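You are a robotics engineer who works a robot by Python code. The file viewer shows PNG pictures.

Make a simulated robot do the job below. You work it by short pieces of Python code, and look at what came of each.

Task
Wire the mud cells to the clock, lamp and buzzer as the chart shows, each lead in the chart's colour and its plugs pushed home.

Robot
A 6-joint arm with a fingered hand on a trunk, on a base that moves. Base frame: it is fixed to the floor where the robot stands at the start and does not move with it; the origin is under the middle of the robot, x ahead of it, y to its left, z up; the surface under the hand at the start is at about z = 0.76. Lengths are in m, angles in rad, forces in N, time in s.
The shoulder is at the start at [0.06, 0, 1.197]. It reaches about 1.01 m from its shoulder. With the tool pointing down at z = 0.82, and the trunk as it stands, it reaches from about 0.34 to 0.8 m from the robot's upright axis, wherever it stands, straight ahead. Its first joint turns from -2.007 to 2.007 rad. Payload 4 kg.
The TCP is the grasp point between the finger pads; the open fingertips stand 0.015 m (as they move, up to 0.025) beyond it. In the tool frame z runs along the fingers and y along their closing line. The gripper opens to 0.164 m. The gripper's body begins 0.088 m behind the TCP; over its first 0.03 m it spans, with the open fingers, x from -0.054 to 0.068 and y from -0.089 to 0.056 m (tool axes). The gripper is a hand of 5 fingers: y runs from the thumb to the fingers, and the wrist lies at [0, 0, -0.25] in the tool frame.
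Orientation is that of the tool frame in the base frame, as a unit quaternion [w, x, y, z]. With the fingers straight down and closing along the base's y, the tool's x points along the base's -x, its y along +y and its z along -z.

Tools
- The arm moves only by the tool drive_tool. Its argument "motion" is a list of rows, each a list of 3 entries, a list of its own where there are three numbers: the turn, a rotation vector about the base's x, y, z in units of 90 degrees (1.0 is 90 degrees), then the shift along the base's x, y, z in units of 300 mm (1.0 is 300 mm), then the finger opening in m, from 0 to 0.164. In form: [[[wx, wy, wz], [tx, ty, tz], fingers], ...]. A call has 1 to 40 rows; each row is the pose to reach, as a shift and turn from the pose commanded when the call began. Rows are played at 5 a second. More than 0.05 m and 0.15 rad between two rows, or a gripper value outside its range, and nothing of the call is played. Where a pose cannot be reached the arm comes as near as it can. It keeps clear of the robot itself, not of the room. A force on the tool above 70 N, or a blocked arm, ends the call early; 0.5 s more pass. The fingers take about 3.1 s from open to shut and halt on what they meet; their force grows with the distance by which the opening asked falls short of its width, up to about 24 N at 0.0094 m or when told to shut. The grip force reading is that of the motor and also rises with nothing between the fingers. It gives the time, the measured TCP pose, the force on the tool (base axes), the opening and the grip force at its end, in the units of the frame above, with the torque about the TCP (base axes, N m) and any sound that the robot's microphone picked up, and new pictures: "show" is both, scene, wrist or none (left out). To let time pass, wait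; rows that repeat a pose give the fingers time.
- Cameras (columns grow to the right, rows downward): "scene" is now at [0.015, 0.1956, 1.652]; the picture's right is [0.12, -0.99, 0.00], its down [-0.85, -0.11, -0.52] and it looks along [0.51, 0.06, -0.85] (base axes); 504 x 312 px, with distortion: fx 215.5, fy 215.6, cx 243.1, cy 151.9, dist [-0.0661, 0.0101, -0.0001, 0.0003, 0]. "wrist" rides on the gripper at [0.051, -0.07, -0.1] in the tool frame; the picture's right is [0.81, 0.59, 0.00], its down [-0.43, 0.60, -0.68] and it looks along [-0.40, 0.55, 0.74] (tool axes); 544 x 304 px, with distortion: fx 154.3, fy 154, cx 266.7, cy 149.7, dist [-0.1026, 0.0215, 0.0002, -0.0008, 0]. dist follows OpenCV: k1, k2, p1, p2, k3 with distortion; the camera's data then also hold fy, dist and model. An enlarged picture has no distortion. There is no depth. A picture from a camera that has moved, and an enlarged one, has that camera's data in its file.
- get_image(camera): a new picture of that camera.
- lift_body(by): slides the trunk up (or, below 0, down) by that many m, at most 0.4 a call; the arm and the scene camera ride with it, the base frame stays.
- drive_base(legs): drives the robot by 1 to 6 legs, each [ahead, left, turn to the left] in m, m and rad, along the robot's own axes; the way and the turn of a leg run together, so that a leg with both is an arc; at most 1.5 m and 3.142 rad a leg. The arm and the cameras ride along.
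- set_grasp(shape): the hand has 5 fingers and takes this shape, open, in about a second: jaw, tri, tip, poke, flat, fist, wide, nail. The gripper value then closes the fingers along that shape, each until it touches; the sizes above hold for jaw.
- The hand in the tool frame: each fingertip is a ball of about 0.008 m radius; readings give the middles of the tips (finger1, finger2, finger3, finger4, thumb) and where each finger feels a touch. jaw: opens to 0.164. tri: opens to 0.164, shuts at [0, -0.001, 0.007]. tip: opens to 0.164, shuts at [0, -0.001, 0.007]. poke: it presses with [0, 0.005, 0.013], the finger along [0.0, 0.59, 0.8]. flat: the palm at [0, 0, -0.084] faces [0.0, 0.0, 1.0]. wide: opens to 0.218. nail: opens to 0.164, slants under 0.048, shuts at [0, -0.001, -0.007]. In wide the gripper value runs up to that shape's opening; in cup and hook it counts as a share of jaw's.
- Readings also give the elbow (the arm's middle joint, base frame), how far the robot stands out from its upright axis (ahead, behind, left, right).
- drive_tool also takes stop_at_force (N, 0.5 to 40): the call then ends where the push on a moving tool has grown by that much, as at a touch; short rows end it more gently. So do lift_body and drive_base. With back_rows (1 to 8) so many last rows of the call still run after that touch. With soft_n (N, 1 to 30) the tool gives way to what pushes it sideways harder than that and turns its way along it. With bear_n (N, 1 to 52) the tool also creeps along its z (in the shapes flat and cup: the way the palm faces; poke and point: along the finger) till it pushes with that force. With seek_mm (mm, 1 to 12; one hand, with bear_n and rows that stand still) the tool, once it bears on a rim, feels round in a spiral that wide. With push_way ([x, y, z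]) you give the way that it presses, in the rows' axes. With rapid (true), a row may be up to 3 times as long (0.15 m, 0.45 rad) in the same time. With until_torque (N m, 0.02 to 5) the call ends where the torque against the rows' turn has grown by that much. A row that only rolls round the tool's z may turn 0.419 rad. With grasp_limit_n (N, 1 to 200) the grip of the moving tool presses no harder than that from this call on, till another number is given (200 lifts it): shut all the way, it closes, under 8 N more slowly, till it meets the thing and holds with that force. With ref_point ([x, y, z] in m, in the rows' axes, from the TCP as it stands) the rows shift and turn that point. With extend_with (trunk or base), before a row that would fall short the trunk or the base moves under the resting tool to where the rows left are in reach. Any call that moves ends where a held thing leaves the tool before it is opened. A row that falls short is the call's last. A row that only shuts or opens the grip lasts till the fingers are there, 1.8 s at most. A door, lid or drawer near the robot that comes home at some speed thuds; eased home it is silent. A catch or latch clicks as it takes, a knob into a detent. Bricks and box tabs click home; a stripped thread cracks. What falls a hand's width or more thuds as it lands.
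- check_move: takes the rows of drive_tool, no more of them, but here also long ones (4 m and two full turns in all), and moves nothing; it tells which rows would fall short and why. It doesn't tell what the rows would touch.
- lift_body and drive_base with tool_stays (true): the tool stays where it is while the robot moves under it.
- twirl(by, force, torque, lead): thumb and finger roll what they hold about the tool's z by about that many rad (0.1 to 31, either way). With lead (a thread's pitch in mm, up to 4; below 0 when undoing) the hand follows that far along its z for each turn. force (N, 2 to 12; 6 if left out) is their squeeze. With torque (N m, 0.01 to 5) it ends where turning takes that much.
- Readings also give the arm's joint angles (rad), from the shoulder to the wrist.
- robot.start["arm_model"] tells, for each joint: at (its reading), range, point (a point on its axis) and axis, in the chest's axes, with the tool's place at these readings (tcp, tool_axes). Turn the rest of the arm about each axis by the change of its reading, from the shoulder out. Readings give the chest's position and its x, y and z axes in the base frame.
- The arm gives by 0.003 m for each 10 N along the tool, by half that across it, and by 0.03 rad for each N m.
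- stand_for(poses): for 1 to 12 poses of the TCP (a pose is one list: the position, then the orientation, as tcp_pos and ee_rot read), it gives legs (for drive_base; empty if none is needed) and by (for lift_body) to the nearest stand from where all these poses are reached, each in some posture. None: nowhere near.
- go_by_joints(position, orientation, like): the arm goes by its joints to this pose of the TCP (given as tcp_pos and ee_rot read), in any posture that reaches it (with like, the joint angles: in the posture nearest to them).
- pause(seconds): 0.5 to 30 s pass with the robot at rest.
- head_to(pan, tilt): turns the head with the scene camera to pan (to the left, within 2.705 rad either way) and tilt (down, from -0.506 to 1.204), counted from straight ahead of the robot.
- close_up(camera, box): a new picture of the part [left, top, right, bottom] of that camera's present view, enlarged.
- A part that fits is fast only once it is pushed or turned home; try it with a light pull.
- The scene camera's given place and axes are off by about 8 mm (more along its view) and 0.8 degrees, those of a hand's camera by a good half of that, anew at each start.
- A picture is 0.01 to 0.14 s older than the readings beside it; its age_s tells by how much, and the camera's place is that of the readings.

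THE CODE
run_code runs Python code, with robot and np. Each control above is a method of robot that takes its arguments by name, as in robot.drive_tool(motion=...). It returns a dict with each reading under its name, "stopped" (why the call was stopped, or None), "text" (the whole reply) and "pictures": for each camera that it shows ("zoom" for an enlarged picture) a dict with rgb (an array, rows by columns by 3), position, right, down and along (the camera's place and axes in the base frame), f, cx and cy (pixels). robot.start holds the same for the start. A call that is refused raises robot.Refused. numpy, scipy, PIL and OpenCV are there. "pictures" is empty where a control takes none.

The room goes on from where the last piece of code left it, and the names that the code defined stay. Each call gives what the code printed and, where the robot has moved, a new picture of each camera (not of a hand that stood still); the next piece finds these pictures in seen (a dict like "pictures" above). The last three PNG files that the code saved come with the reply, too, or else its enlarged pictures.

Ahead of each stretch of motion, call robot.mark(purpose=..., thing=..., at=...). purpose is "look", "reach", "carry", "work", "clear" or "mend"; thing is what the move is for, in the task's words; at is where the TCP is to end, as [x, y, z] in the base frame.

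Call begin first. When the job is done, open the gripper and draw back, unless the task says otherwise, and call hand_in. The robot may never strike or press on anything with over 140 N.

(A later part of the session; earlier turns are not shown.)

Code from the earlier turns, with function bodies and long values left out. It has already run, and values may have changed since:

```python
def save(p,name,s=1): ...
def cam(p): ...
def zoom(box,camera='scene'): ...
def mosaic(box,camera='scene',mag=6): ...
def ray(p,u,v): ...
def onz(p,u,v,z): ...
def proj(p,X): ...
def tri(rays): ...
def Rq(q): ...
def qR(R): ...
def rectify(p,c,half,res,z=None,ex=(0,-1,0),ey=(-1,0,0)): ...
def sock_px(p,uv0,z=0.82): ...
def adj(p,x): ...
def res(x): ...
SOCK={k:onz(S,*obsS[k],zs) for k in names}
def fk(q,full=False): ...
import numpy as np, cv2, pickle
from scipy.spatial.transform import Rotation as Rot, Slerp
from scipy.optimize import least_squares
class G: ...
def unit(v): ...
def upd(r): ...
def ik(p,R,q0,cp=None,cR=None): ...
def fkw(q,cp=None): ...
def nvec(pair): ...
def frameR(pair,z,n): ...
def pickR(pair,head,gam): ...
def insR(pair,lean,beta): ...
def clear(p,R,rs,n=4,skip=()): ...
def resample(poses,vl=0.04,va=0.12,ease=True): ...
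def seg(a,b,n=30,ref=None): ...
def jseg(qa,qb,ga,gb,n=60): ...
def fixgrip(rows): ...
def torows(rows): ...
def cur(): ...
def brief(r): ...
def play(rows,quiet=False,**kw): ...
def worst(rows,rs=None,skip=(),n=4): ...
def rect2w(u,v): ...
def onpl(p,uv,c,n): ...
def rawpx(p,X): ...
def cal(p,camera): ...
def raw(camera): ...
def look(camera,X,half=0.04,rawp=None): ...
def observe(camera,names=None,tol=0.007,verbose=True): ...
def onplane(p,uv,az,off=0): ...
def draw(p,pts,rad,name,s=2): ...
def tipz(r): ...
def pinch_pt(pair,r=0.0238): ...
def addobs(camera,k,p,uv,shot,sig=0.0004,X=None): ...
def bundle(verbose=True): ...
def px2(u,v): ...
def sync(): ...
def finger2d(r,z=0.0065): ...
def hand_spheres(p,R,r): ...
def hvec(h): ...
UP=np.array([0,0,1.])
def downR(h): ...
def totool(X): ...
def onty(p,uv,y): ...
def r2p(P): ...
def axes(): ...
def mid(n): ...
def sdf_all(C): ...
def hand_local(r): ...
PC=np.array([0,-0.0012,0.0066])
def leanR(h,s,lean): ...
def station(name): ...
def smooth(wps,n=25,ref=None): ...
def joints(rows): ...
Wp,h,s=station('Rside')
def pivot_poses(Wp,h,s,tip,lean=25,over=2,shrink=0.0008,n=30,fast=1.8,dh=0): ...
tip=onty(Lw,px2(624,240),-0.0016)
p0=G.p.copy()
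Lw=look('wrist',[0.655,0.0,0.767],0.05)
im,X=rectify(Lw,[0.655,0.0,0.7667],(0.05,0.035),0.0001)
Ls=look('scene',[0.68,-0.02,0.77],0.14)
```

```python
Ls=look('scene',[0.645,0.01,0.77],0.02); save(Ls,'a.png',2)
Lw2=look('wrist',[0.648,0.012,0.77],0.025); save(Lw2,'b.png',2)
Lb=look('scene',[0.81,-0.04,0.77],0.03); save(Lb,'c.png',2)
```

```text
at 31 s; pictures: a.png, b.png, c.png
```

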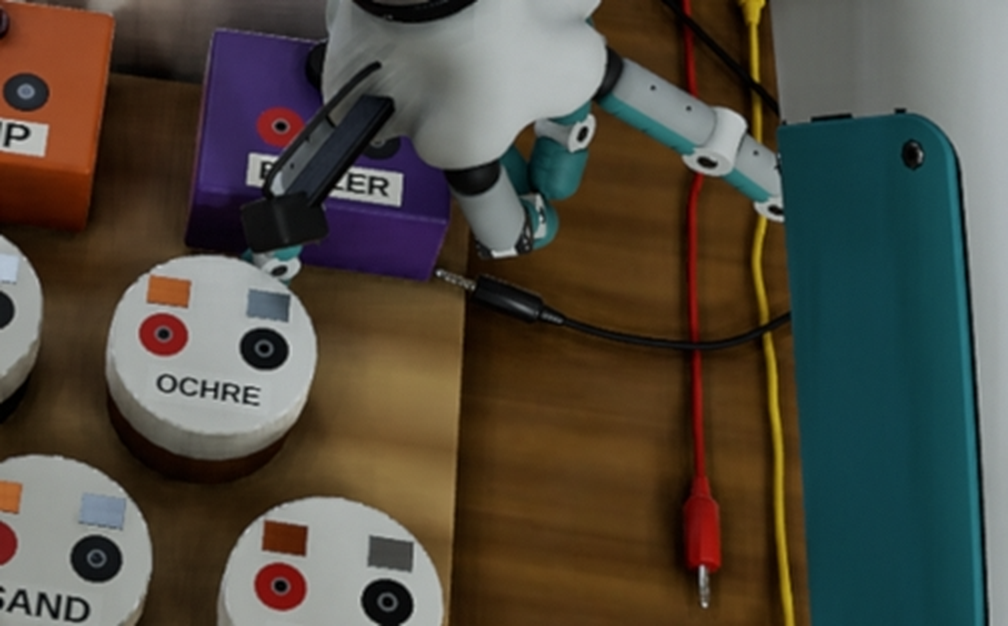

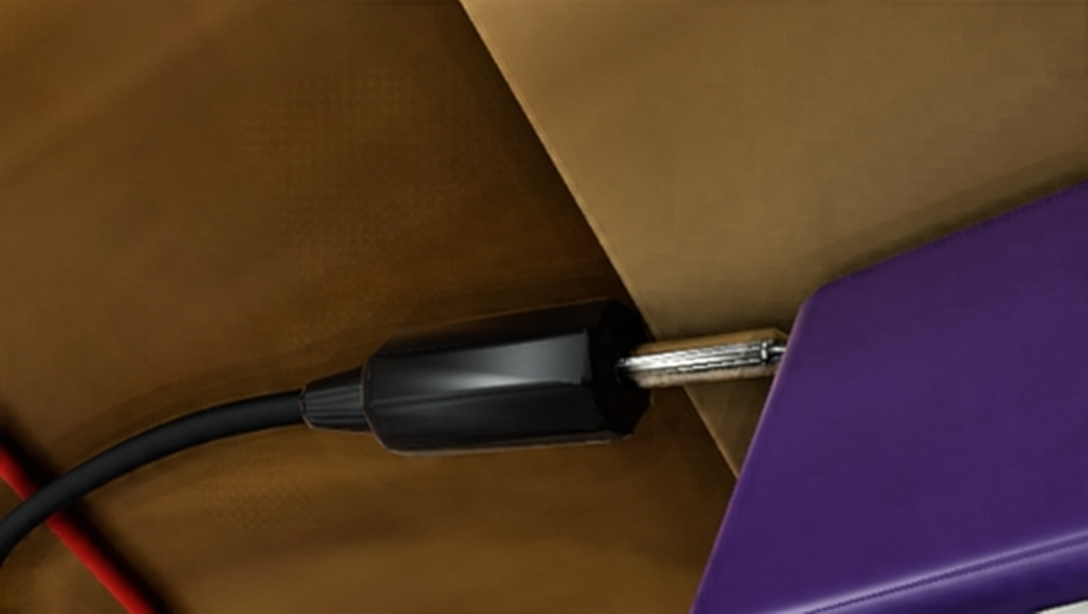

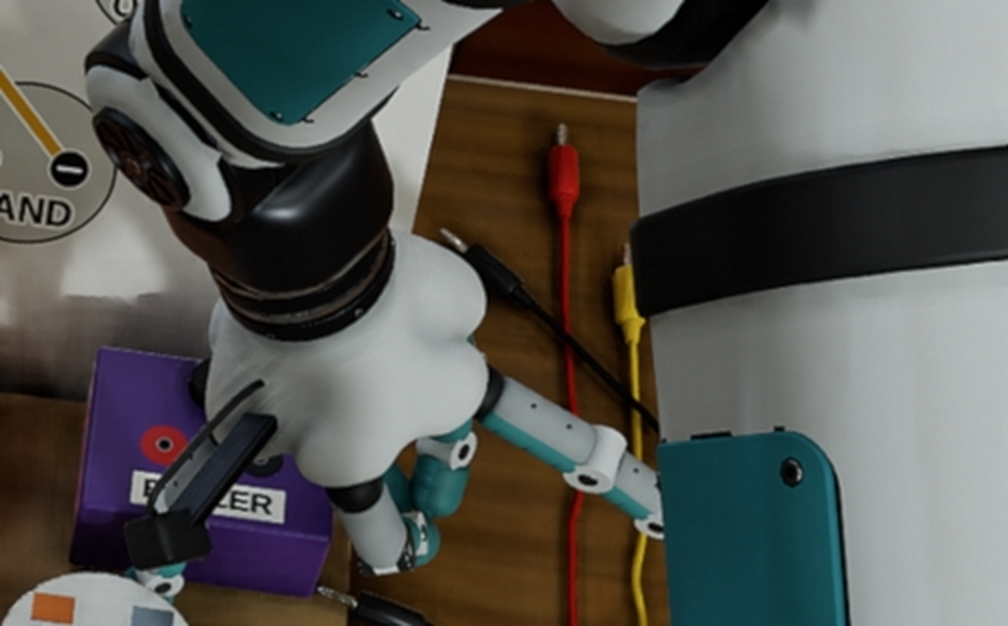

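```python
sh,e1=tri([ray(Lw2,*px2(622,368)),ray(Ls,*px2(475,287))]); be,e2=tri([ray(Lw2,*px2(303,409)),ray(Ls,*px2(562,320))]); tp,e3=tri([ray(Lw2,*px2(792,349)),ray(Ls,*px2(436,272))])
print(sh,e1,be,e2,tp,e3,np.linalg.norm(sh-be),np.linalg.norm(tp-sh)); d=unit(tp-be); print(np.degrees(np.arctan2(d[1],d[0])),np.degrees(np.arcsin(d[2])))
print('B',onz(Lb,*px2(442,229),0.7667),onz(Lb,*px2(534,305),0.7667))
G.spare='out'
for back in (0.015,0.018):
  for hh in (70,73,76,79,82):
    for lean in (0,-5):
        P=sh-d*back; R=leanR(hh,1,lean); c=np.r_[P[:2],G.zt+0.0088]; p=c-R.apply(PC)
        print(back,hh,lean,clear(p,R,0.021,3,skip=('tips',)))
```

```text
[0.6529 0.0206 0.7752] [np.float64(0.0005300680711648522), np.float64(0.0005300680711648412)] [ 0.6432 -0.0142  0.7737] [np.float64(0.000824275399252154), np.float64(0.0008242753992524036)] [0.6573 0.0364 0.7762] [np.float64(0.0004772625553676726), np.float64(0.00047726255536750226)] 0.03616293984852806 0.01638908786798256
74.42372770277217 2.773224407666492
B [ 0.8587 -0.0175  0.7667] [ 0.8208 -0.057   0.7667]
0.015 70 0 [(-12.6, 'BUZZER', 'spare0'), (0.5, 'board', 'tip1'), (13.5, 'table', 'fin1')]
0.015 70 -5 [(-11.5, 'BUZZER', 'spare0'), (1.0, 'board', 'tip4'), (7.2, 'table', 'spare3')]
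0.015 73 0 [(-8.1, 'BUZZER', 'spare0'), (-0.8, 'board', 'tip1'), (13.5, 'table', 'fin1')]
0.015 73 -5 [(-6.7, 'BUZZER', 'spare0'), (-0.1, 'board', 'tip1'), (7.2, 'table', 'spare3')]
0.015 76 0 [(-3.7, 'BUZZER', 'spare0'), (-2.0, 'board', 'tip1'), (7.7, 'OCHRE', 'spare0')]
0.015 76 -5 [(-2.1, 'BUZZER', 'spare0'), (-1.4, 'board', 'tip1'), (7.2, 'table', 'spare3')]
0.015 79 0 [(-3.2, 'board', 'tip1'), (0.4, 'BUZZER', 'spare0'), (1.7, 'OCHRE', 'spare0')]
0.015 79 -5 [(-2.5, 'board', 'tip1'), (1.6, 'OCHRE', 'spare0'), (2.4, 'BUZZER', 'spare0')]
0.015 82 0 [(-4.4, 'board', 'tip1'), (-4.2, 'OCHRE', 'spare0'), (-0.6, 'BUZZER', 'fin1')]
0.015 82 -5 [(-4.1, 'OCHRE', 'spare0'), (-3.7, 'board', 'tip1'), (3.3, 'BUZZER', 'fin1')]
0.018 70 0 [(-11.9, 'BUZZER', 'spare0'), (3.1, 'board', 'tip1'), (13.5, 'table', 'fin1')]
0.018 70 -5 [(-10.9, 'BUZZER', 'spare0'), (4.0, 'board', 'tip4'), (7.2, 'table', 'spare3')]
0.018 73 0 [(-7.4, 'BUZZER', 'spare0'), (1.8, 'board', 'tip1'), (13.2, 'OCHRE', 'spare0')]
0.018 73 -5 [(-6.0, 'BUZZER', 'spare0'), (2.7, 'board', 'tip1'), (7.2, 'table', 'spare3')]
0.018 76 0 [(-3.0, 'BUZZER', 'spare0'), (0.6, 'board', 'tip1'), (7.2, 'OCHRE', 'spare0')]
0.018 76 -5 [(-1.5, 'BUZZER', 'spare0'), (1.5, 'board', 'tip1'), (7.0, 'OCHRE', 'spare0')]
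0.018 79 0 [(-0.6, 'board', 'tip1'), (1.0, 'BUZZER', 'spare0'), (1.3, 'OCHRE', 'spare0')]
0.018 79 -5 [(0.3, 'board', 'tip1'), (1.3, 'OCHRE', 'spare0'), (3.1, 'BUZZER', 'spare0')]
0.018 82 0 [(-4.5, 'OCHRE', 'spare0'), (-1.6, 'board', 'tip1'), (2.3, 'BUZZER', 'fin1')]
0.018 82 -5 [(-4.3, 'OCHRE', 'spare0'), (-0.9, 'board', 'tip1'), (6.2, 'BUZZER', 'fin1')]
at 31 s; pictures: none, as the robot has not moved
```

```python
P=sh-d*0.017
robot.mark(purpose='mend',thing='dropped plug of the black lead',at=[float(v) for v in P+[0,0,0.007]])
sync(); G.spare='in'; R=leanR(76,1,0); top=(np.r_[P[:2],0.848]-R.apply(PC)*[1,1,0],R,0.028)
a=cur(); b=(G.p+[-0.004,-0.012,0.014],leanR(84,1,8),0.0)
r1=resample(seg(a,b)+seg(b,(top[0],R,0.0))[1:]); print(worst(r1,rs=0.014)); G.spare='both'; print(clear(top[0],R,0.022))
r=play(r1[:-1]+[(top[0],R,0.014),(top[0],R,0.028)]); print(G.tips)
Lw=look('wrist',P,0.03); save(Lw,'a.png',2)
```

```text
[(4.3, 'OCHRE', 'spare0', 0), (10.4, 'BUZZER', 'spare0', 2), (20.4, 'board', 'spare0', 0), (33.4, 'table', 'spare0', 0)]
[(13.9, 'BUZZER', 'spare0'), (23.3, 'OCHRE', 'spare0'), (55.1, 'BUZZERtop', 'spare0'), (60.2, 'board', 'tip1')]
clock 33.7 | tcp_pos [0.6507, 0.0029, 0.8482] | force [-0.2, -0.7, 0.1] | torque [-0.04, 0.0, -0.01] | finger_gap 0.0282 | finger_force 0.0 | joint angles [-0.005, 0.747, 0.0, 1.868, 0.002, 0.529, 0.244]
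    {"joints allow a turn about the tool's z of": [2.793, -3.142]}
    off target mm [ 1.2 -1.1  0.2] deg [-0.14  0.18  0.19]
[[ 0.1129 -0.0368 -0.0106]
 [ 0.013   0.0179  0.0063]
 [-0.0127  0.0179  0.0057]
 [-0.1128 -0.0358 -0.0103]
 [-0.0001 -0.0221  0.0076]]
at 34 s; pictures: scene, wrist, a.png
```

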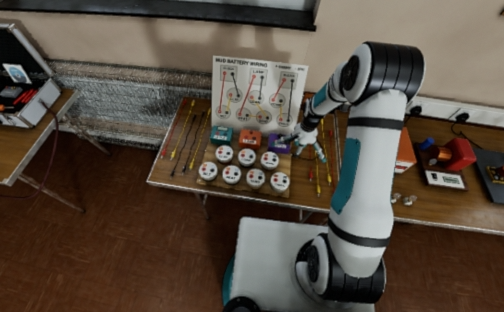

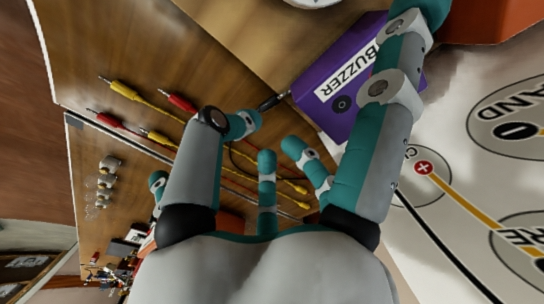

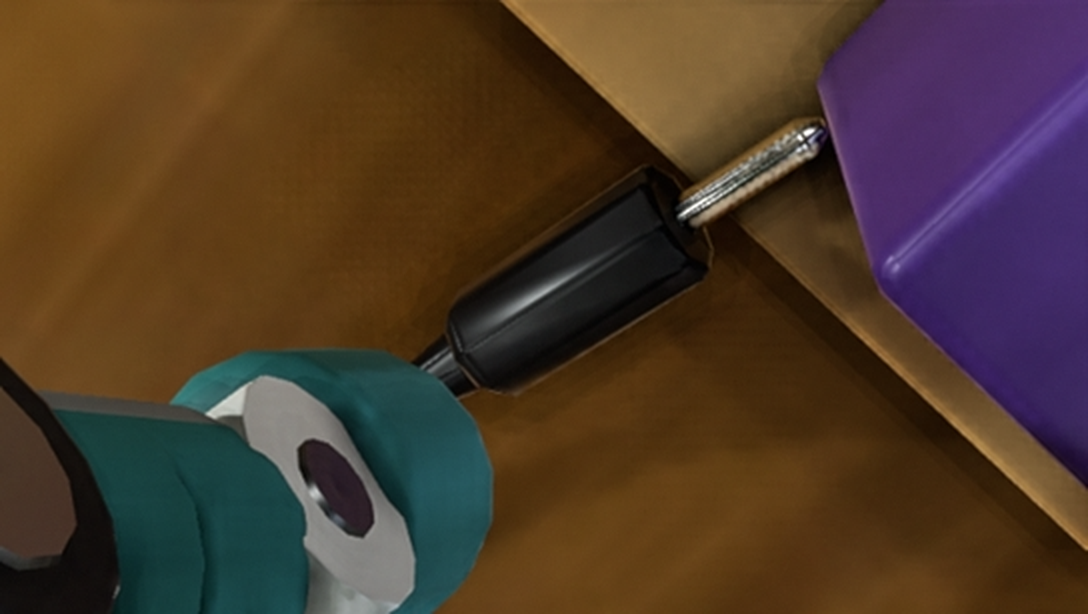

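```python
sh,e1=tri([ray(Lw2,*px2(622,368)),ray(Ls,*px2(475,287)),ray(Lw,*px2(685,215))]); tp,e3=tri([ray(Lw2,*px2(792,349)),ray(Ls,*px2(436,272)),ray(Lw,*px2(826,126))])
re,e2=tri([ray(Lw2,*px2(367,400)),ray(Ls,*px2(543,313)),ray(Lw,*px2(460,364))])
print(sh,np.round(e1,4),tp,np.round(e3,4),re,np.round(e2,4),np.linalg.norm(sh-re),np.linalg.norm(tp-sh)); d=unit(tp-re); print(np.degrees(np.arctan2(d[1],d[0])),np.degrees(np.arcsin(d[2])))
G.spare='out'; out=[]
for hh in np.arange(73,82,1.):
  for lean in (0,-4,-8):
    for roll in (-14,-7,0):
        P=sh-d*0.017; R=leanR(hh,1,lean)*Rot.from_rotvec([np.radians(-roll),0,0]); p=P+[0,0,0.001]-R.apply(PC)
        w=worst([(p+[0,0,z],R,0.024) for z in (0,0.02,0.04)],n=3); out.append((w[0][0],hh,lean,roll,w,(p+R.apply([0,-0.02,0.006]))[2]))
for o in sorted(out,key=lambda o:-o[0])[:8]: print(o)
```

```text
[0.6519 0.0217 0.7766] [0.0008 0.0007 0.0009] [0.6556 0.0376 0.7788] [0.0008 0.0007 0.0008] [ 0.6452 -0.0064  0.7739] [0.0009 0.0007 0.0003] 0.02900182434240887 0.01650776022658924
76.76229323497809 6.1318956251265275
(1.8, np.float64(77.0), -8, 0, [(1.8, 'board', 'tip1', 0), (1.9, 'BUZZER', 'spare0', 0), (4.6, 'OCHRE', 'spare0', 0)], np.float64(0.7764152075859563))
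(1.5, np.float64(78.0), -8, 0, [(1.5, 'board', 'tip1', 0), (2.7, 'OCHRE', 'spare0', 0), (3.5, 'BUZZER', 'spare0', 0)], np.float64(0.7764152075859563))
(1.2, np.float64(78.0), -4, 0, [(1.2, 'board', 'tip1', 0), (2.3, 'BUZZER', 'spare0', 0), (2.8, 'OCHRE', 'spare0', 0)], np.float64(0.7764195851748672))
(0.9, np.float64(78.0), 0, 0, [(0.9, 'board', 'tip1', 0), (1.0, 'BUZZER', 'spare0', 0), (2.9, 'OCHRE', 'spare0', 0)], np.float64(0.7764210467447114))
(0.9, np.float64(79.0), -4, 0, [(0.9, 'OCHRE', 'spare0', 0), (0.9, 'board', 'tip1', 0), (3.9, 'BUZZER', 'spare0', 0)], np.float64(0.7764195851748672))
(0.8, np.float64(79.0), -8, 0, [(0.8, 'OCHRE', 'spare0', 0), (1.3, 'board', 'tip1', 0), (5.2, 'BUZZER', 'spare0', 0)], np.float64(0.7764152075859563))
(0.7, np.float64(77.0), -4, 0, [(0.7, 'BUZZER', 'spare0', 0), (1.5, 'board', 'tip1', 0), (4.7, 'OCHRE', 'spare0', 0)], np.float64(0.7764195851748672))
(0.6, np.float64(79.0), 0, 0, [(0.6, 'board', 'tip1', 0), (0.9, 'OCHRE', 'spare0', 0), (2.5, 'BUZZER', 'spare0', 0)], np.float64(0.7764210467447114))
at 34 s; pictures: none, as the robot has not moved
```

```python
P=sh-d*0.016; R=leanR(77.5,1,-7); p=P+[0,0,0.0013]-R.apply(PC); print(P,clear(p,R,0.022,4))
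sync(); rows=resample(seg(cur(),(p+[0,0,0.055],R,0.028))+seg((p+[0,0,0.055],R,0.028),(p,R,0.028))[1:],vl=0.012,va=0.06)
r=play(rows,stop_at_force=2.5); print(G.tips[[1,2,4]]); print('plug in tool',totool(tp),totool(sh),totool(re))
Lw=look('wrist',P,0.03); save(Lw,'a.png',2); print(onty(Lw,proj(Lw,tp),-0.0012)); draw(Lw,[tp,sh,re],0.001,'a.png')
```

```text
[0.6482 0.0062 0.7749] [(0.2, 'board', 'tip1'), (2.4, 'BUZZER', 'spare0'), (3.7, 'OCHRE', 'spare0'), (5.8, 'table', 'tip2')]
clock 37.1 | tcp_pos [0.6483, 0.0029, 0.7819] | force [0.0, 0.3, -0.2] | torque [0.0, 0.03, 0.04] | finger_gap 0.0282 | finger_force 0.0 | joint angles [0.051, 0.897, 0.0, 1.833, 0.312, 0.412, -0.115]
    {"joints allow a turn about the tool's z of": [3.142, -2.793]}
    off target mm [-0.9 -2.2 -0.9] deg [ 0.23  0.43 -0.24]
[[ 0.013   0.0179  0.0063]
 [-0.0127  0.0179  0.0057]
 [-0.0001 -0.0221  0.0076]]
plug in tool [ 0.0348 -0.0006  0.0075] [ 0.0183 -0.0006  0.0076] [-0.0107 -0.0009  0.0067]
[ 0.035  -0.0012  0.0065]
at 37 s; pictures: scene, wrist, a.png
```

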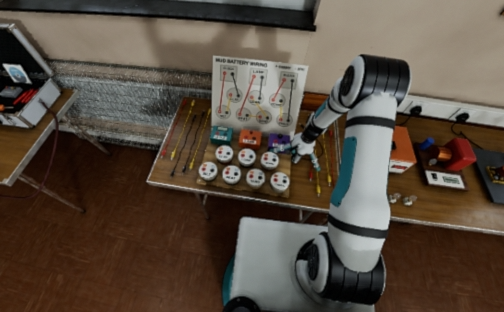

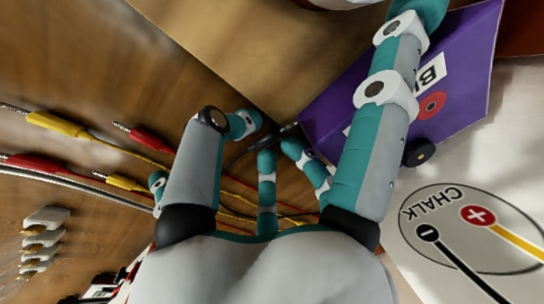

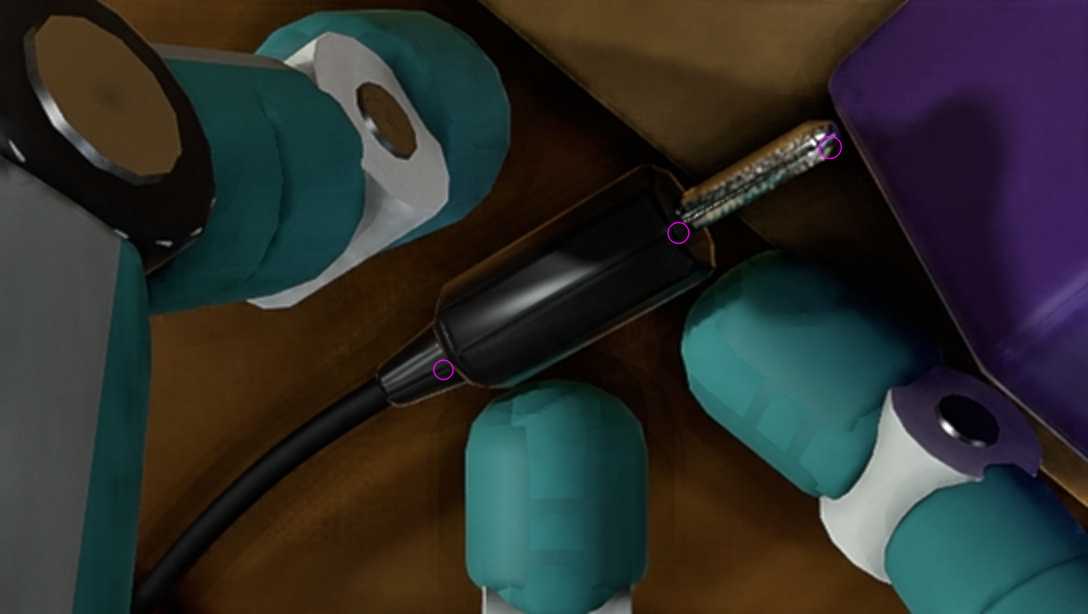

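```python
sync(); p1=G.p+G.R.apply([0.0025,0,0.001])
r=play([(G.p+G.R.apply([0.001,0,0.0005]),G.R,0.022),(p1,G.R,0.017),(p1,G.R,0.004),(p1,G.R,0.004)],grasp_limit_n=5); print(G.tips)
if r['finger_force']>3:
    r=play([(p1+[0,0,h],G.cRt,0.004) for h in (0.005,0.015,0.03,0.05,0.07,0.08)]); print(G.tips)
Lw=look('wrist',G.p+G.R.apply([0.008,0,0.009]),0.03); save(Lw,'a.png',2)
```

```text
clock 39.0 | tcp_pos [0.6489, 0.0089, 0.7815] | force [0.3, 0.1, -1.2] | torque [-0.03, -0.01, 0.0] | finger_gap 0.0117 | finger_force 5.9 | joint angles [0.045, 0.899, 0.0, 1.831, 0.314, 0.412, -0.11]
    {'mean force': [-0.19, 0.29, -0.18], 'touch': [None, [0.0077, 0.0059, 0.006], [-0.0071, 0.0063, 0.0065], None, [0.0004, -0.0069, 0.0059]], "joints allow a turn about the tool's z of": [3.142, -2.793]}
    off target mm [0.  3.5 0.3] deg [0. 0. 0.]
[[ 0.1022 -0.0325 -0.0022]
 [ 0.0075  0.0111  0.0061]
 [-0.0074  0.011   0.0057]
 [-0.1021 -0.0327 -0.0022]
 [-0.0005 -0.0129  0.0058]]
clock 40.6 | tcp_pos [0.6482, 0.0081, 0.8621] | force [-1.0, 0.1, -0.2] | torque [0.0, -0.01, 0.01] | finger_gap 0.0116 | finger_force 5.4 | joint angles [0.045, 0.705, 0.0, 1.904, 0.248, 0.527, -0.037]
    {'touch': [None, [0.0068, 0.0047, 0.0069], [-0.0071, 0.0054, 0.006], None, [0.0, -0.0069, 0.0067]], "joints allow a turn about the tool's z of": [2.967, -2.967]}
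    off target mm [-0.7  2.7  0.9] deg [-0.02 -0.16 -0.01]
[[ 0.0965 -0.0316  0.0019]
 [ 0.0084  0.0095  0.0061]
 [-0.008   0.0108  0.0056]
 [-0.093  -0.0295  0.0031]
 [-0.0005 -0.0129  0.0058]]
at 41 s; pictures: scene, wrist, a.png
```

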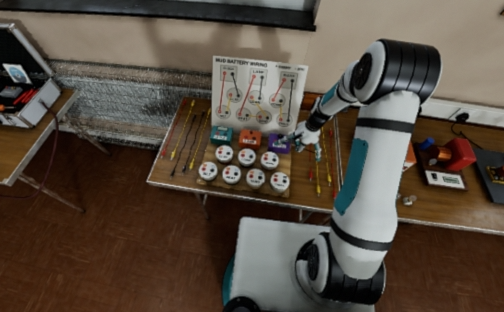

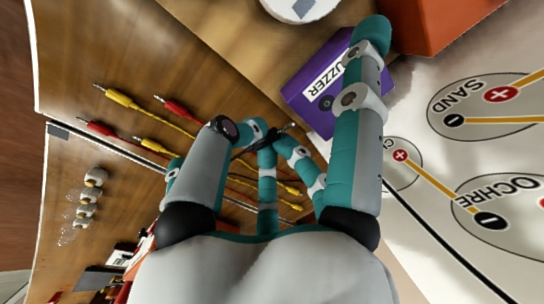

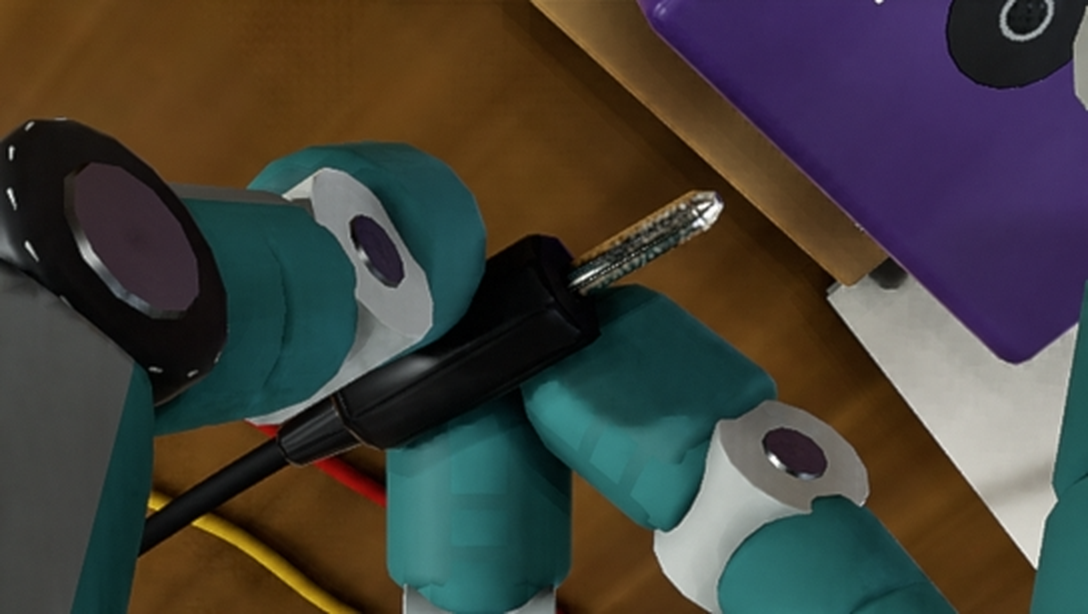

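```python
for uv in ((723,201),(580,284),(345,422),(288,444)): print(onty(Lw,px2(*uv),-0.0012))
lib7=r'''
def dabR(nu,s,lean):
    """nu: heading of the wall's outward normal; the side away from the wall is lower by lean"""
    return Rot.from_rotvec(np.cross(UP,hvec(nu))*np.radians(lean))*(downR(nu+18) if s>0 else downR(nu-18+180))
def dab_pose(E,nu,s,lean,gap,depth):
    """E: point of the top edge; the line thumb - rear finger stands gap outside of it, depth under it"""
    R=dabR(nu,s,lean); m=np.array([-0.004*s,-0.0012,0.0062])
    return (E+hvec(nu)*gap-UP*depth-R.apply(m),R,G.cg)
'''
open('lib7.py','w').write(lib7); exec(lib7)
ex,ey=axes(); E=mid('BUZZER')-ex*0.037-ey*0.033; nu=np.degrees(np.arctan2(-ex[1],-ex[0])); print(E,nu)
G.spare='both'
for lean in (17,20,23):
    for dep in (0.012,0.016,0.02): print(lean,dep,clear(*dab_pose(E,nu,1,lean,0.0095,dep)[:2],0.014,4))
```

```text
[ 0.0296 -0.0012  0.0081]
[ 0.0135 -0.0012  0.0079]
[-0.0166 -0.0012  0.0075]
[-0.025  -0.0012  0.0094]
[0.6481 0.056  0.8217] 177.82666986496045
17 0.012 [(0.9, 'BUZZER', 'fin2'), (4.1, 'OCHRE', 'fin1'), (15.0, 'BUZZERtop', 'spare3'), (17.8, 'board', 'spare0')]
17 0.016 [(0.7, 'BUZZER', 'fin2'), (2.4, 'OCHRE', 'fin1'), (14.2, 'BUZZERtop', 'spare3'), (14.2, 'table', 'spare0')]
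17 0.02 [(-0.8, 'BUZZER', 'spare3'), (0.1, 'OCHRE', 'fin1'), (10.2, 'table', 'spare0'), (13.6, 'BUZZERtop', 'spare3')]
20 0.012 [(1.0, 'BUZZER', 'tip4'), (3.1, 'OCHRE', 'fin1'), (14.1, 'table', 'spare0'), (15.9, 'board', 'spare0')]
20 0.016 [(0.7, 'OCHRE', 'fin1'), (1.0, 'BUZZER', 'tip4'), (10.1, 'table', 'spare0'), (14.7, 'board', 'spare0')]
20 0.02 [(-1.2, 'OCHRE', 'fin1'), (1.0, 'BUZZER', 'tip4'), (6.1, 'table', 'spare0'), (13.9, 'BUZZERtop', 'spare3')]
23 0.012 [(1.0, 'BUZZER', 'tip4'), (1.5, 'OCHRE', 'fin1'), (10.1, 'table', 'spare0'), (14.7, 'board', 'spare0')]
23 0.016 [(-0.6, 'OCHRE', 'fin1'), (1.0, 'BUZZER', 'tip4'), (6.1, 'table', 'spare0'), (14.0, 'board', 'spare0')]
23 0.02 [(-3.3, 'OCHRE', 'fin1'), (1.0, 'BUZZER', 'tip4'), (2.1, 'table', 'spare0'), (13.2, 'board', 'spare0')]
at 41 s; pictures: none, as the robot has not moved
```

```python
E=mid('BUZZER')-ex*0.037-ey*0.038; lean=19
print(clear(*dab_pose(E,nu,1,lean,0.0095,0.018)[:2],0.014,4))
G.cpos=G.p+[0,-0.001,0]; 
st0=dab_pose(E,nu,1,lean,0.0095,-0.014); up=(st0[0]+[-0.004,-0.008,0.03],dabR(nu-6,1,lean-4),G.cg)
rows=resample(smooth([cur(),up,st0])); print(len(rows),worst(rows,rs=0.014),joints(rows))
assert worst(rows,rs=0.014)[0][0]>4
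robot.mark(purpose='work',thing='black lead, first plug: tip it upright on the edge of the buzzer box',at=[float(v) for v in dab_pose(E,nu,1,lean,0.0095,0.018)[0]])
r=play(rows); print(G.tips)
Lw=look('wrist',G.p+G.R.apply([0.0,0,0.009]),0.035); draw(Lw,[E+ey*k for k in (-0.0115,0,0.02,0.04)],0.001,'a.png'); Ls=look('scene',E,0.06); draw(Ls,[E+ey*k for k in (-0.0115,0,0.02,0.04)],0.001,'b.png')
```

```text
[(1.1, 'BUZZER', 'tip2'), (4.2, 'OCHRE', 'fin1'), (9.5, 'table', 'spare0'), (16.6, 'board', 'tip1')]
20 [(8.2, 'BUZZER', 'tip2', 19), (21.6, 'OCHRE', 'fin1', 19), (26.4, 'CHALK', 'spare0', 11), (36.3, 'BUZZERtop', 'spare3', 19)] {'err': 0.0, 'step': [0.01, 0.03, 0.02, 0.91, 0.07, 0.87], 'j6': (np.float64(0.06), np.float64(0.53)), 'j7': (np.float64(-1.11), np.float64(0.13)), 'end': [-0.14, 0.67, 2.16, -1.86, 0.06, 0.13]}
clock 45.2 | tcp_pos [0.6325, 0.051, 0.8473] | force [0.1, 0.4, 0.1] | torque [0.01, 0.01, 0.01] | finger_gap 0.0113 | finger_force 5.3 | joint angles [-0.131, 0.648, 0.0, 2.157, -1.005, 0.065, -0.698]
    {'touch': [None, [0.0073, 0.0042, 0.0058], [-0.0085, 0.0051, 0.0068], None, [-0.0004, -0.0083, 0.0061]], 'out of reach, approached as far as the arm can': "row 20 (row 20: the arm can't take that pose from this posture; short by 0.007 m and 0.035 rad)", "joints allow a turn about the tool's z of": [3.84, -2.618]}
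    off target mm [ 0.1 -0.5  7.1] deg [ 0.12  1.44 -1.28]
[[ 0.0965 -0.0316  0.0019]
 [ 0.0084  0.0095  0.0061]
 [-0.008   0.0102  0.0061]
 [-0.093  -0.0295  0.0031]
 [-0.0005 -0.0129  0.0058]]
at 45 s; pictures: scene, wrist, a.png, b.png
```

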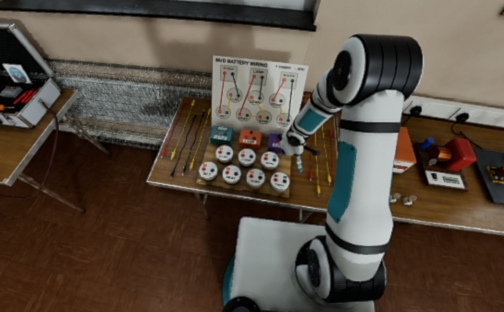

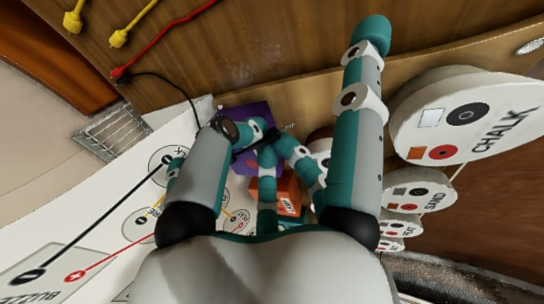

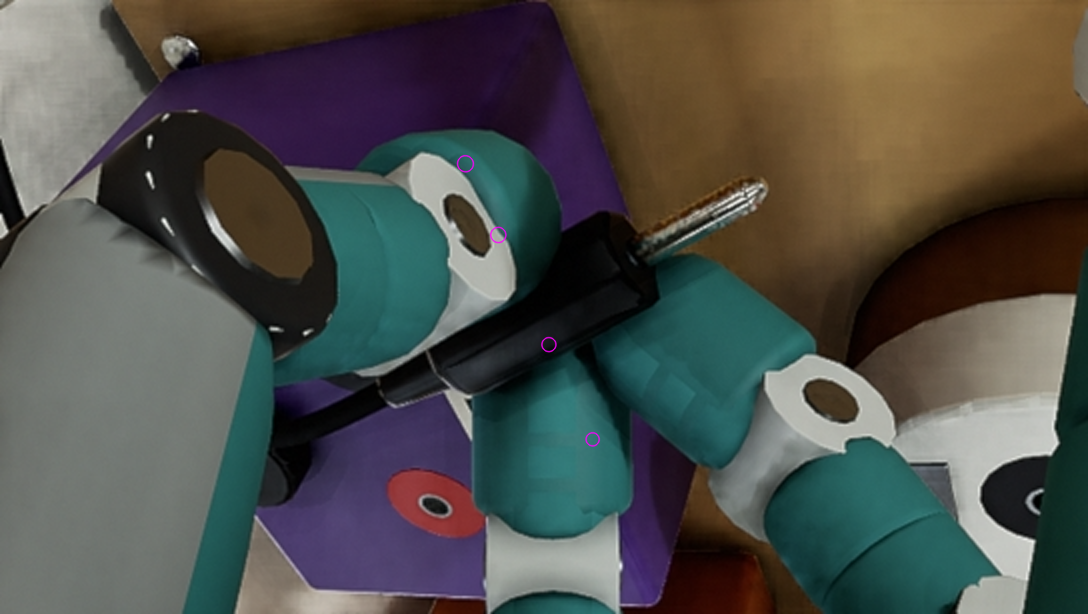

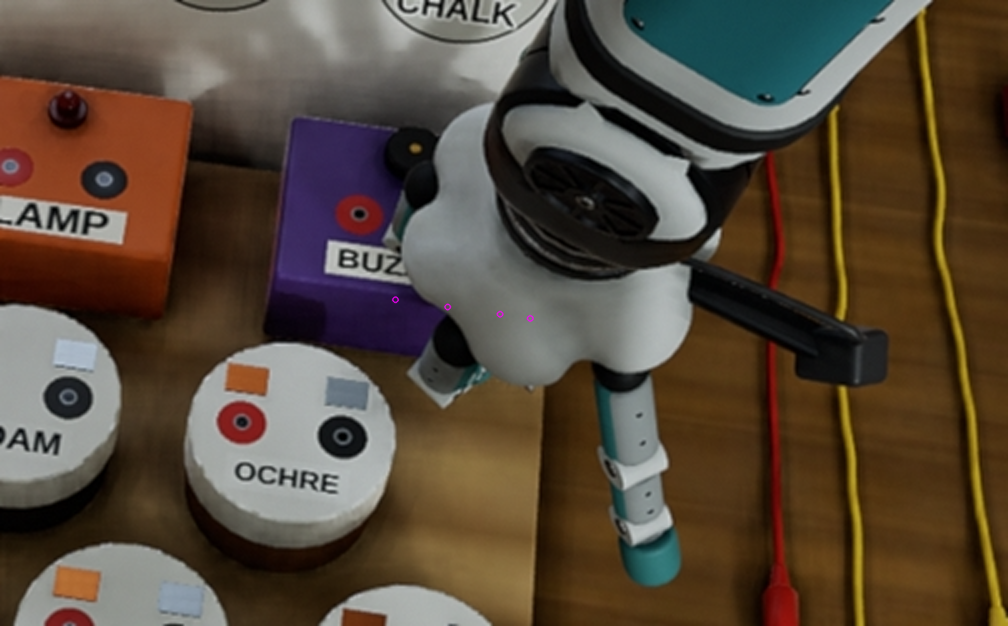

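```python
for cz in (1.1,1.02,0.95):
    o=[]
    for p_,R_ in (dab_pose(E,nu,1,lean,0.0095,0.018)[:2],(np.array([0.48,-0.1,0.775]),downR(180)),(np.array([0.59,0.21,0.85]),downR(180)),(np.array([0.82,-0.1,0.775]),downR(180)),(np.array([0.48,-0.04,1.03]),downR(180))):
        q,e=ik(p_,R_,np.array([0,0.5,2,0,0.6,-1.7]),cp=np.array([0.087,0,cz])); o.append((q[[1,2,4]].round(2).tolist(),round(e,3)))
    print(cz,o)
r=upd(robot.lift_body(by=-0.177,tool_stays=True)); brief(r); sync(); print(r['chest position'],G.tips)
Lw=look('wrist',G.p+G.R.apply([0.0,0,0.009]),0.035); save(Lw,'a.png',2)
```

```text
1.1 [([0.49, 2.21, 0.13], 0.0), ([0.46, 2.38, 0.3], 0.0), ([0.51, 1.95, 0.68], 0.0), ([1.09, 1.1, 0.95], 0.0), ([-0.2, 2.3, 1.03], 0.0)]
1.02 [([0.29, 2.22, 0.31], 0.0), ([0.22, 2.4, 0.52], 0.0), ([0.36, 1.93, 0.85], 0.0), ([0.96, 1.13, 1.05], 0.0), ([-0.28, 2.17, 1.25], 0.0)]
0.95 [([0.14, 2.19, 0.49], 0.0), ([0.03, 2.38, 0.73], 0.0), ([0.26, 1.87, 1.01], 0.0), ([0.87, 1.11, 1.17], 0.0), ([-0.31, 2.03, 1.41], 0.013)]
clock 48.7 | tcp_pos [0.6328, 0.0505, 0.847] | force [0.4, -0.1, 0.5] | torque [0.01, 0.01, -0.03] | finger_gap 0.0113 | finger_force 4.3 | joint angles [-0.131, 0.209, 0.0, 2.187, -0.131, 0.443, -1.581]
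    {'touch': [None, [0.008, 0.004, 0.0071], [-0.0082, 0.0042, 0.0078], None, [-0.0002, -0.0079, 0.006]]}
[0.0846, 0.0009, 1.0202] [[ 0.0965 -0.0316  0.0019]
 [ 0.0084  0.0095  0.0061]
 [-0.008   0.0102  0.0061]
 [-0.093  -0.0295  0.0031]
 [-0.0005 -0.0129  0.0058]]
at 49 s; pictures: scene, wrist, a.png
```

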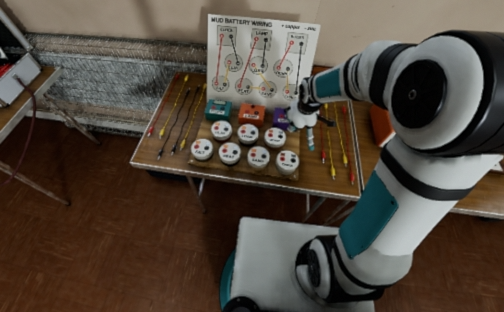

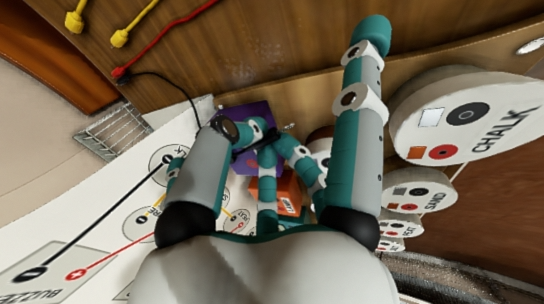

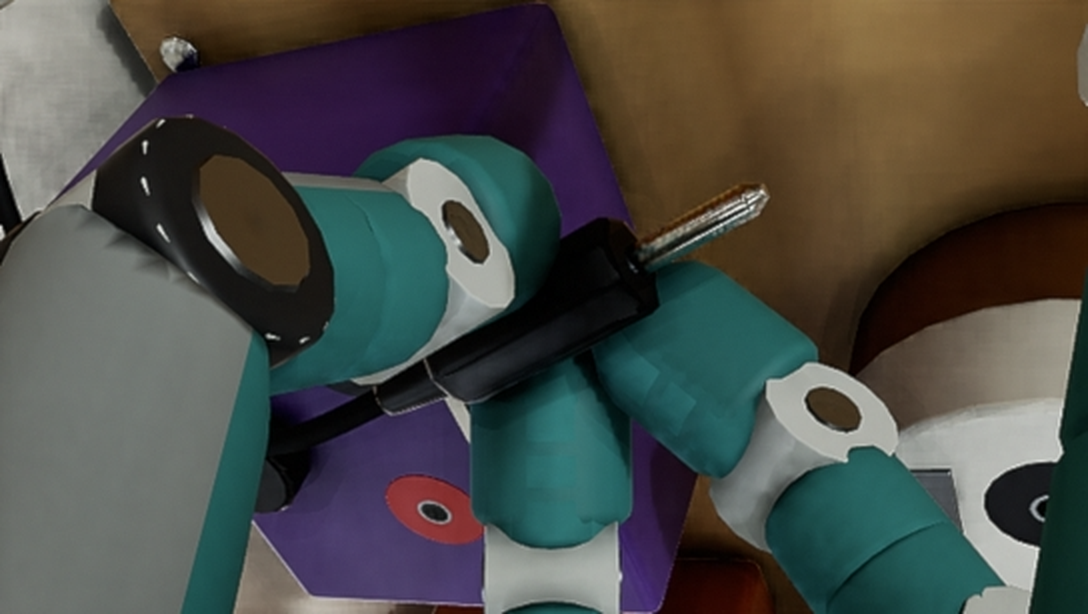

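```python
got=observe('wrist')
print([onty(Lw,px2(*uv),-0.0012).round(4) for uv in ((767,193),(641,258),(380,404))])
rows=[dab_pose(E,nu,1,lean,0.0095,dp) for dp in (-0.016,-0.009,-0.003,0.003,0.008,0.013,0.018)]
print(joints(rows))
r=play(rows,stop_at_force=9); print(G.tips)
Lw=look('wrist',G.p+G.R.apply([0.004,0,0.012]),0.035); save(Lw,'a.png',2)
```

```text
wrist {'CHALK+': [0.9, -1.3], 'CHALK-': [1.0, -0.9], 'SAND+': [0.8, -1.9], 'SAND-': [0.8, -1.7], 'PEAT+': [0.4, -2.8], 'PEAT-': [0.4, -2.4]}
[array([ 0.0302, -0.0012,  0.0052]), array([ 0.0144, -0.0012,  0.0065]), array([-0.0246, -0.0012,  0.0074])]
{'err': 0.0, 'step': [0.0, 0.01, 0.01, 0.01, 0.04, 0.01], 'j6': (np.float64(0.31), np.float64(0.4)), 'j7': (np.float64(-1.59), np.float64(-1.55)), 'end': [-0.13, 0.3, 2.21, -0.18, 0.31, -1.55]}
clock 50.7 | tcp_pos [0.6325, 0.0525, 0.8079] | force [-0.9, 0.2, 0.6] | torque [-0.02, 0.0, 0.02] | finger_gap 0.0102 | finger_force 4.5 | joint angles [-0.133, 0.286, 0.0, 2.22, -0.166, 0.312, -1.564]
    {'touch': [None, [0.0041, 0.0062, 0.0064], [-0.0022, 0.0049, 0.0041], None, [-0.0006, -0.0063, 0.0039]], "joints allow a turn about the tool's z of": [4.538, -1.396]}
    off target mm [ 0.1  1.  -0.3] deg [ 0.22  0.08 -0.06]
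[[ 0.0965 -0.0316  0.0019]
 [ 0.0064  0.0084  0.0058]
 [-0.007   0.0089  0.006 ]
 [-0.093  -0.0295  0.0031]
 [-0.0003 -0.0094  0.0048]]
at 51 s; pictures: scene, wrist, a.png
```

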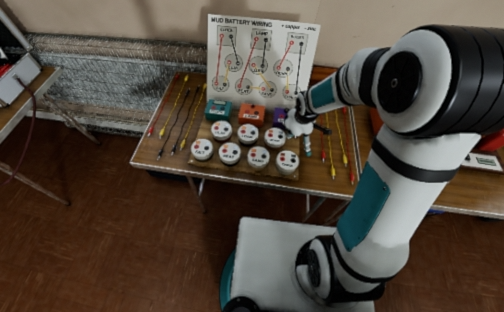

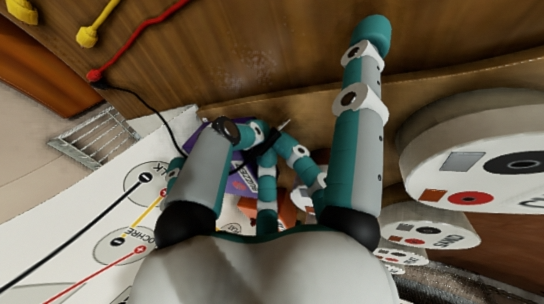

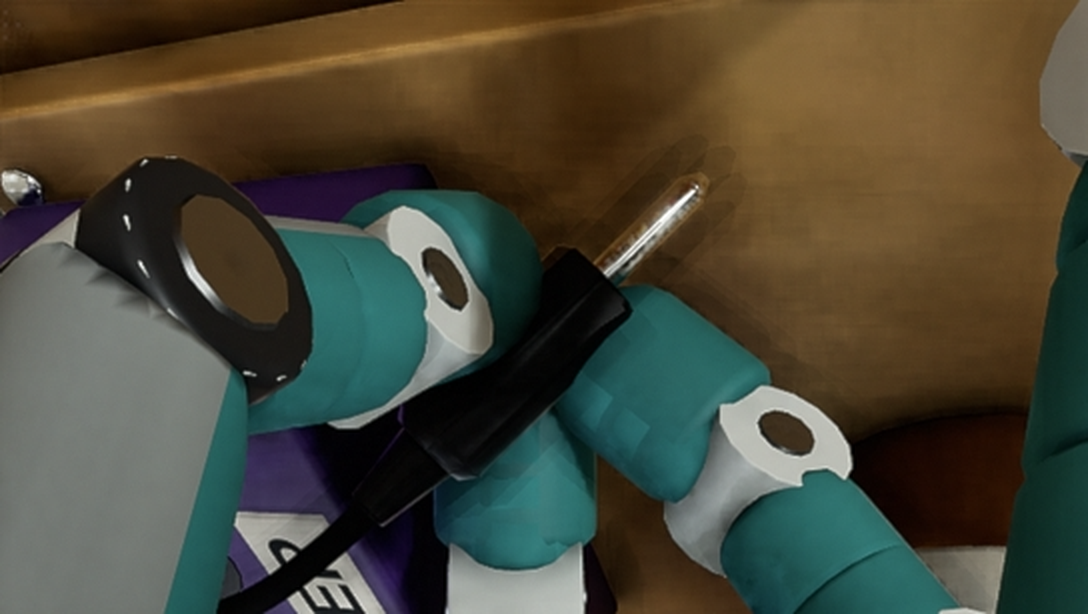

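```python
def fitplug(p,uv_tip,uv_end,uv_sh=None,y0=-0.0012):
    """plug axis in the tool frame from one wrist picture, its known length and a weak pull to the pinch's middle plane"""
    rs=[ray(p,*uv) for uv in (uv_tip,uv_end)]; rs=[(totool(o),G.R.inv().apply(d)) for o,d in rs]
    def f(x):
        a=rs[0][0]+rs[0][1]*x[0]; b=rs[1][0]+rs[1][1]*x[1]
        return [(np.linalg.norm(a-b)-0.0546)/0.0005,((a[1]+b[1])/2-y0)/0.0007,(a[1]-b[1])/0.004]
    x=least_squares(f,[0.13,0.13],x_scale=0.001).x; a=rs[0][0]+rs[0][1]*x[0]; b=rs[1][0]+rs[1][1]*x[1]; d=unit(a-b)
    print('tip',a.round(4),'end',b.round(4),'len',np.linalg.norm(a-b).round(4),'down angle',np.degrees(np.arctan2(d[2],abs(d[0]))).round(1),'yaw',np.degrees(np.arcsin(d[1])).round(1))
    return a,d
a,dd=fitplug(Lw,px2(703,176),px2(365,513))
for uv in ((703,176),(365,513)): print(onty(Lw,px2(*uv),-0.0012))
for i in (1,2,4): v=G.tips[i]-a; print(i,'along',-(v@dd),'dist',np.linalg.norm(np.cross(v,dd)))
```

```text
tip [ 0.0275 -0.0011  0.0184] end [-0.0201 -0.0013 -0.0083] len 0.0546 down angle 29.2 yaw 0.2
[ 0.0276 -0.0012  0.0182]
[-0.0202 -0.0012 -0.0082]
1 along 0.024548033001523927 dist 0.009584654552262846
2 along 0.03614287349303213 dist 0.011786840613217888
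4 along 0.03093811300729138 dist 0.008403318899000678
at 51 s; pictures: none, as the robot has not moved
```

```python
Lw=look('wrist',G.p+G.R.apply([0.002,0,0.006]),0.022); Lw['rgb']=(255*(Lw['rgb']/255.)**0.6).astype(np.uint8)
T=G.p+G.R.apply(G.tips[[1,2,4]]); draw(Lw,T,0.008,'a.png')
print(r['text'])
Ls=look('scene',[0.74,-0.02,0.79],0.13); save(Ls,'b.png',2)
```

```text
clock: 50.7
tcp_pos: [0.6325, 0.0525, 0.8079]
ee_rot: [0.162, -0.135, 0.977, -0.027]
force: [-0.9, 0.2, 0.6]
torque: [-0.02, 0.0, 0.02]
finger_gap: 0.0102
finger_force: 4.5
shape: tip
fingertips: [[0.0965, -0.0316, 0.0019], [0.0064, 0.0084, 0.0058], [-0.007, 0.0089, 0.006], [-0.093, -0.0295, 0.0031], [-0.0003, -0.0094, 0.0048]]
touch: [-, [0.0041, 0.0062, 0.0064], [-0.0022, 0.0049, 0.0041], -, [-0.0006, -0.0063, 0.0039]]
joint angles: [-0.133, 0.286, 0.0, 2.22, -0.166, 0.312, -1.564]
elbow: [0.281, 0.0147, 1.3429]
joints allow a turn about the tool's z of: [4.538, -1.396]
trunk travel left (down, up): [-0.548, 0.442]
robot x, y, heading: [0.0846, -0.0007, -0.002]
stands out: [0.652, 0.321, 0.308, 0.308]
chest position: [0.0847, 0.0008, 1.0202]
chest axes: [[1.0, -0.001, -0.0012], [0.001, 1.0, -0.001], [0.0012, 0.001, 1.0]]
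head pan, tilt: [0.126, 1.025]
at 51 s; pictures: a.png, b.png
```

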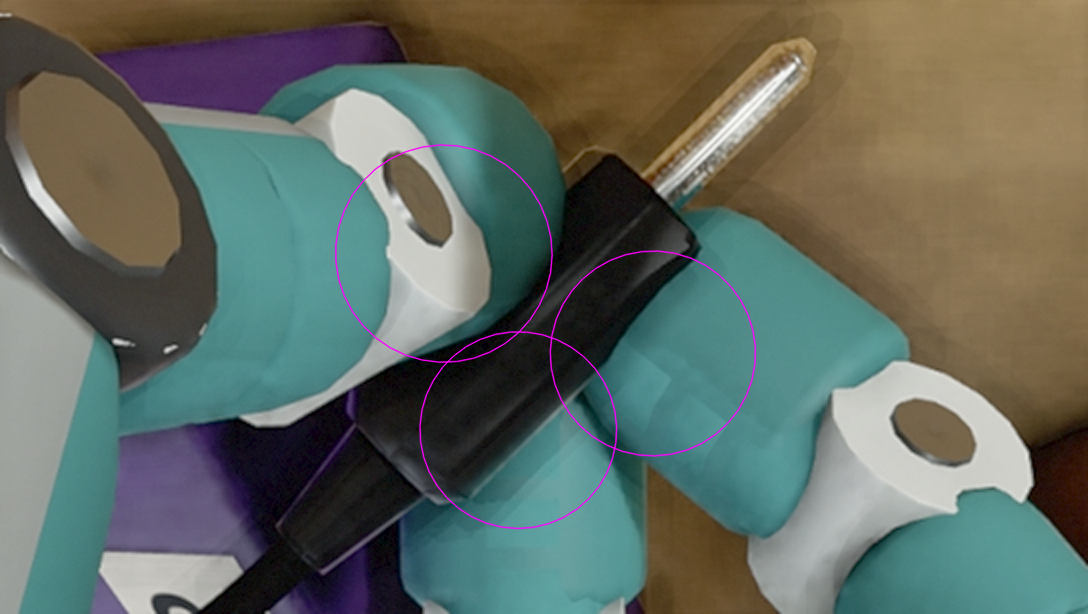

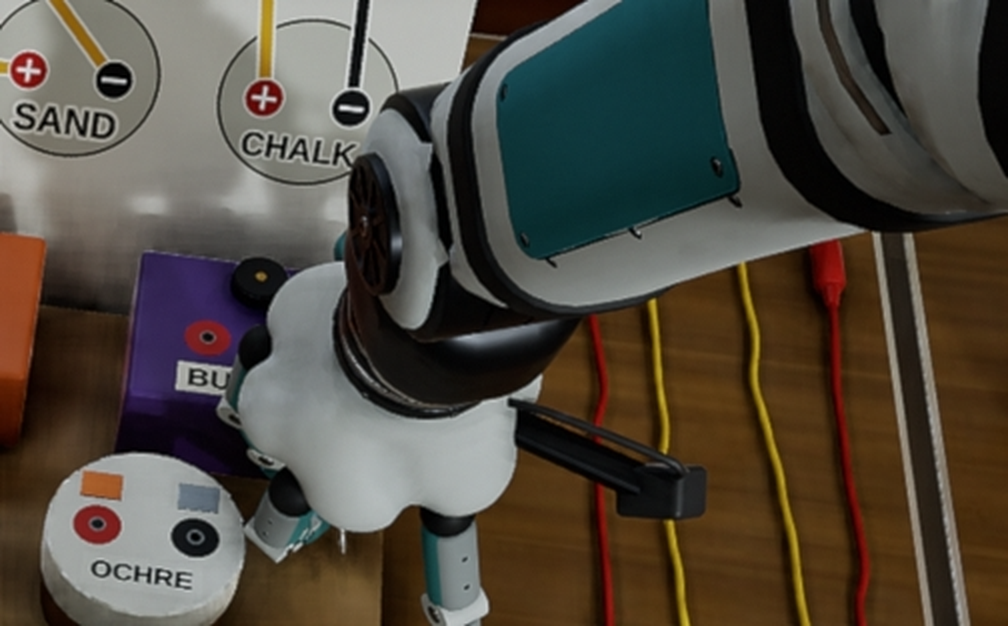

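```python
aw=G.p+G.R.apply(a); dw=G.R.apply(dd); nv=hvec(nu)
def pl(X): return np.round([(X-E)@nv*1000,(X-E)[2]*1000,(X-E)@ey*1000],1)
for nm,X in (('tip',aw),('shoulder',aw-dw*0.017),('rear',aw-dw*0.045),('boot end',aw-dw*0.0546),('f2',T[0]),('f3',T[1]),('thumb',T[2]),('aft spare',G.p+G.R.apply(G.tips[3]))): print(nm,pl(X))
print(np.degrees(np.arcsin(dw[2])))
```

```text
tip [ 33.9 -39.6  -8.5]
shoulder [ 23.2 -27.1  -4. ]
rear [ 5.7 -6.6  3.3]
boot end [-0.4  0.4  5.9]
f2 [ 21.7 -22.1   7. ]
f3 [  9.8 -18.2  11.6]
thumb [ 10.8 -17.3  -7.9]
aft spare [-77.9  14.9   1.4]
-47.069159717775015
at 51 s; pictures: none, as the robot has not moved
```

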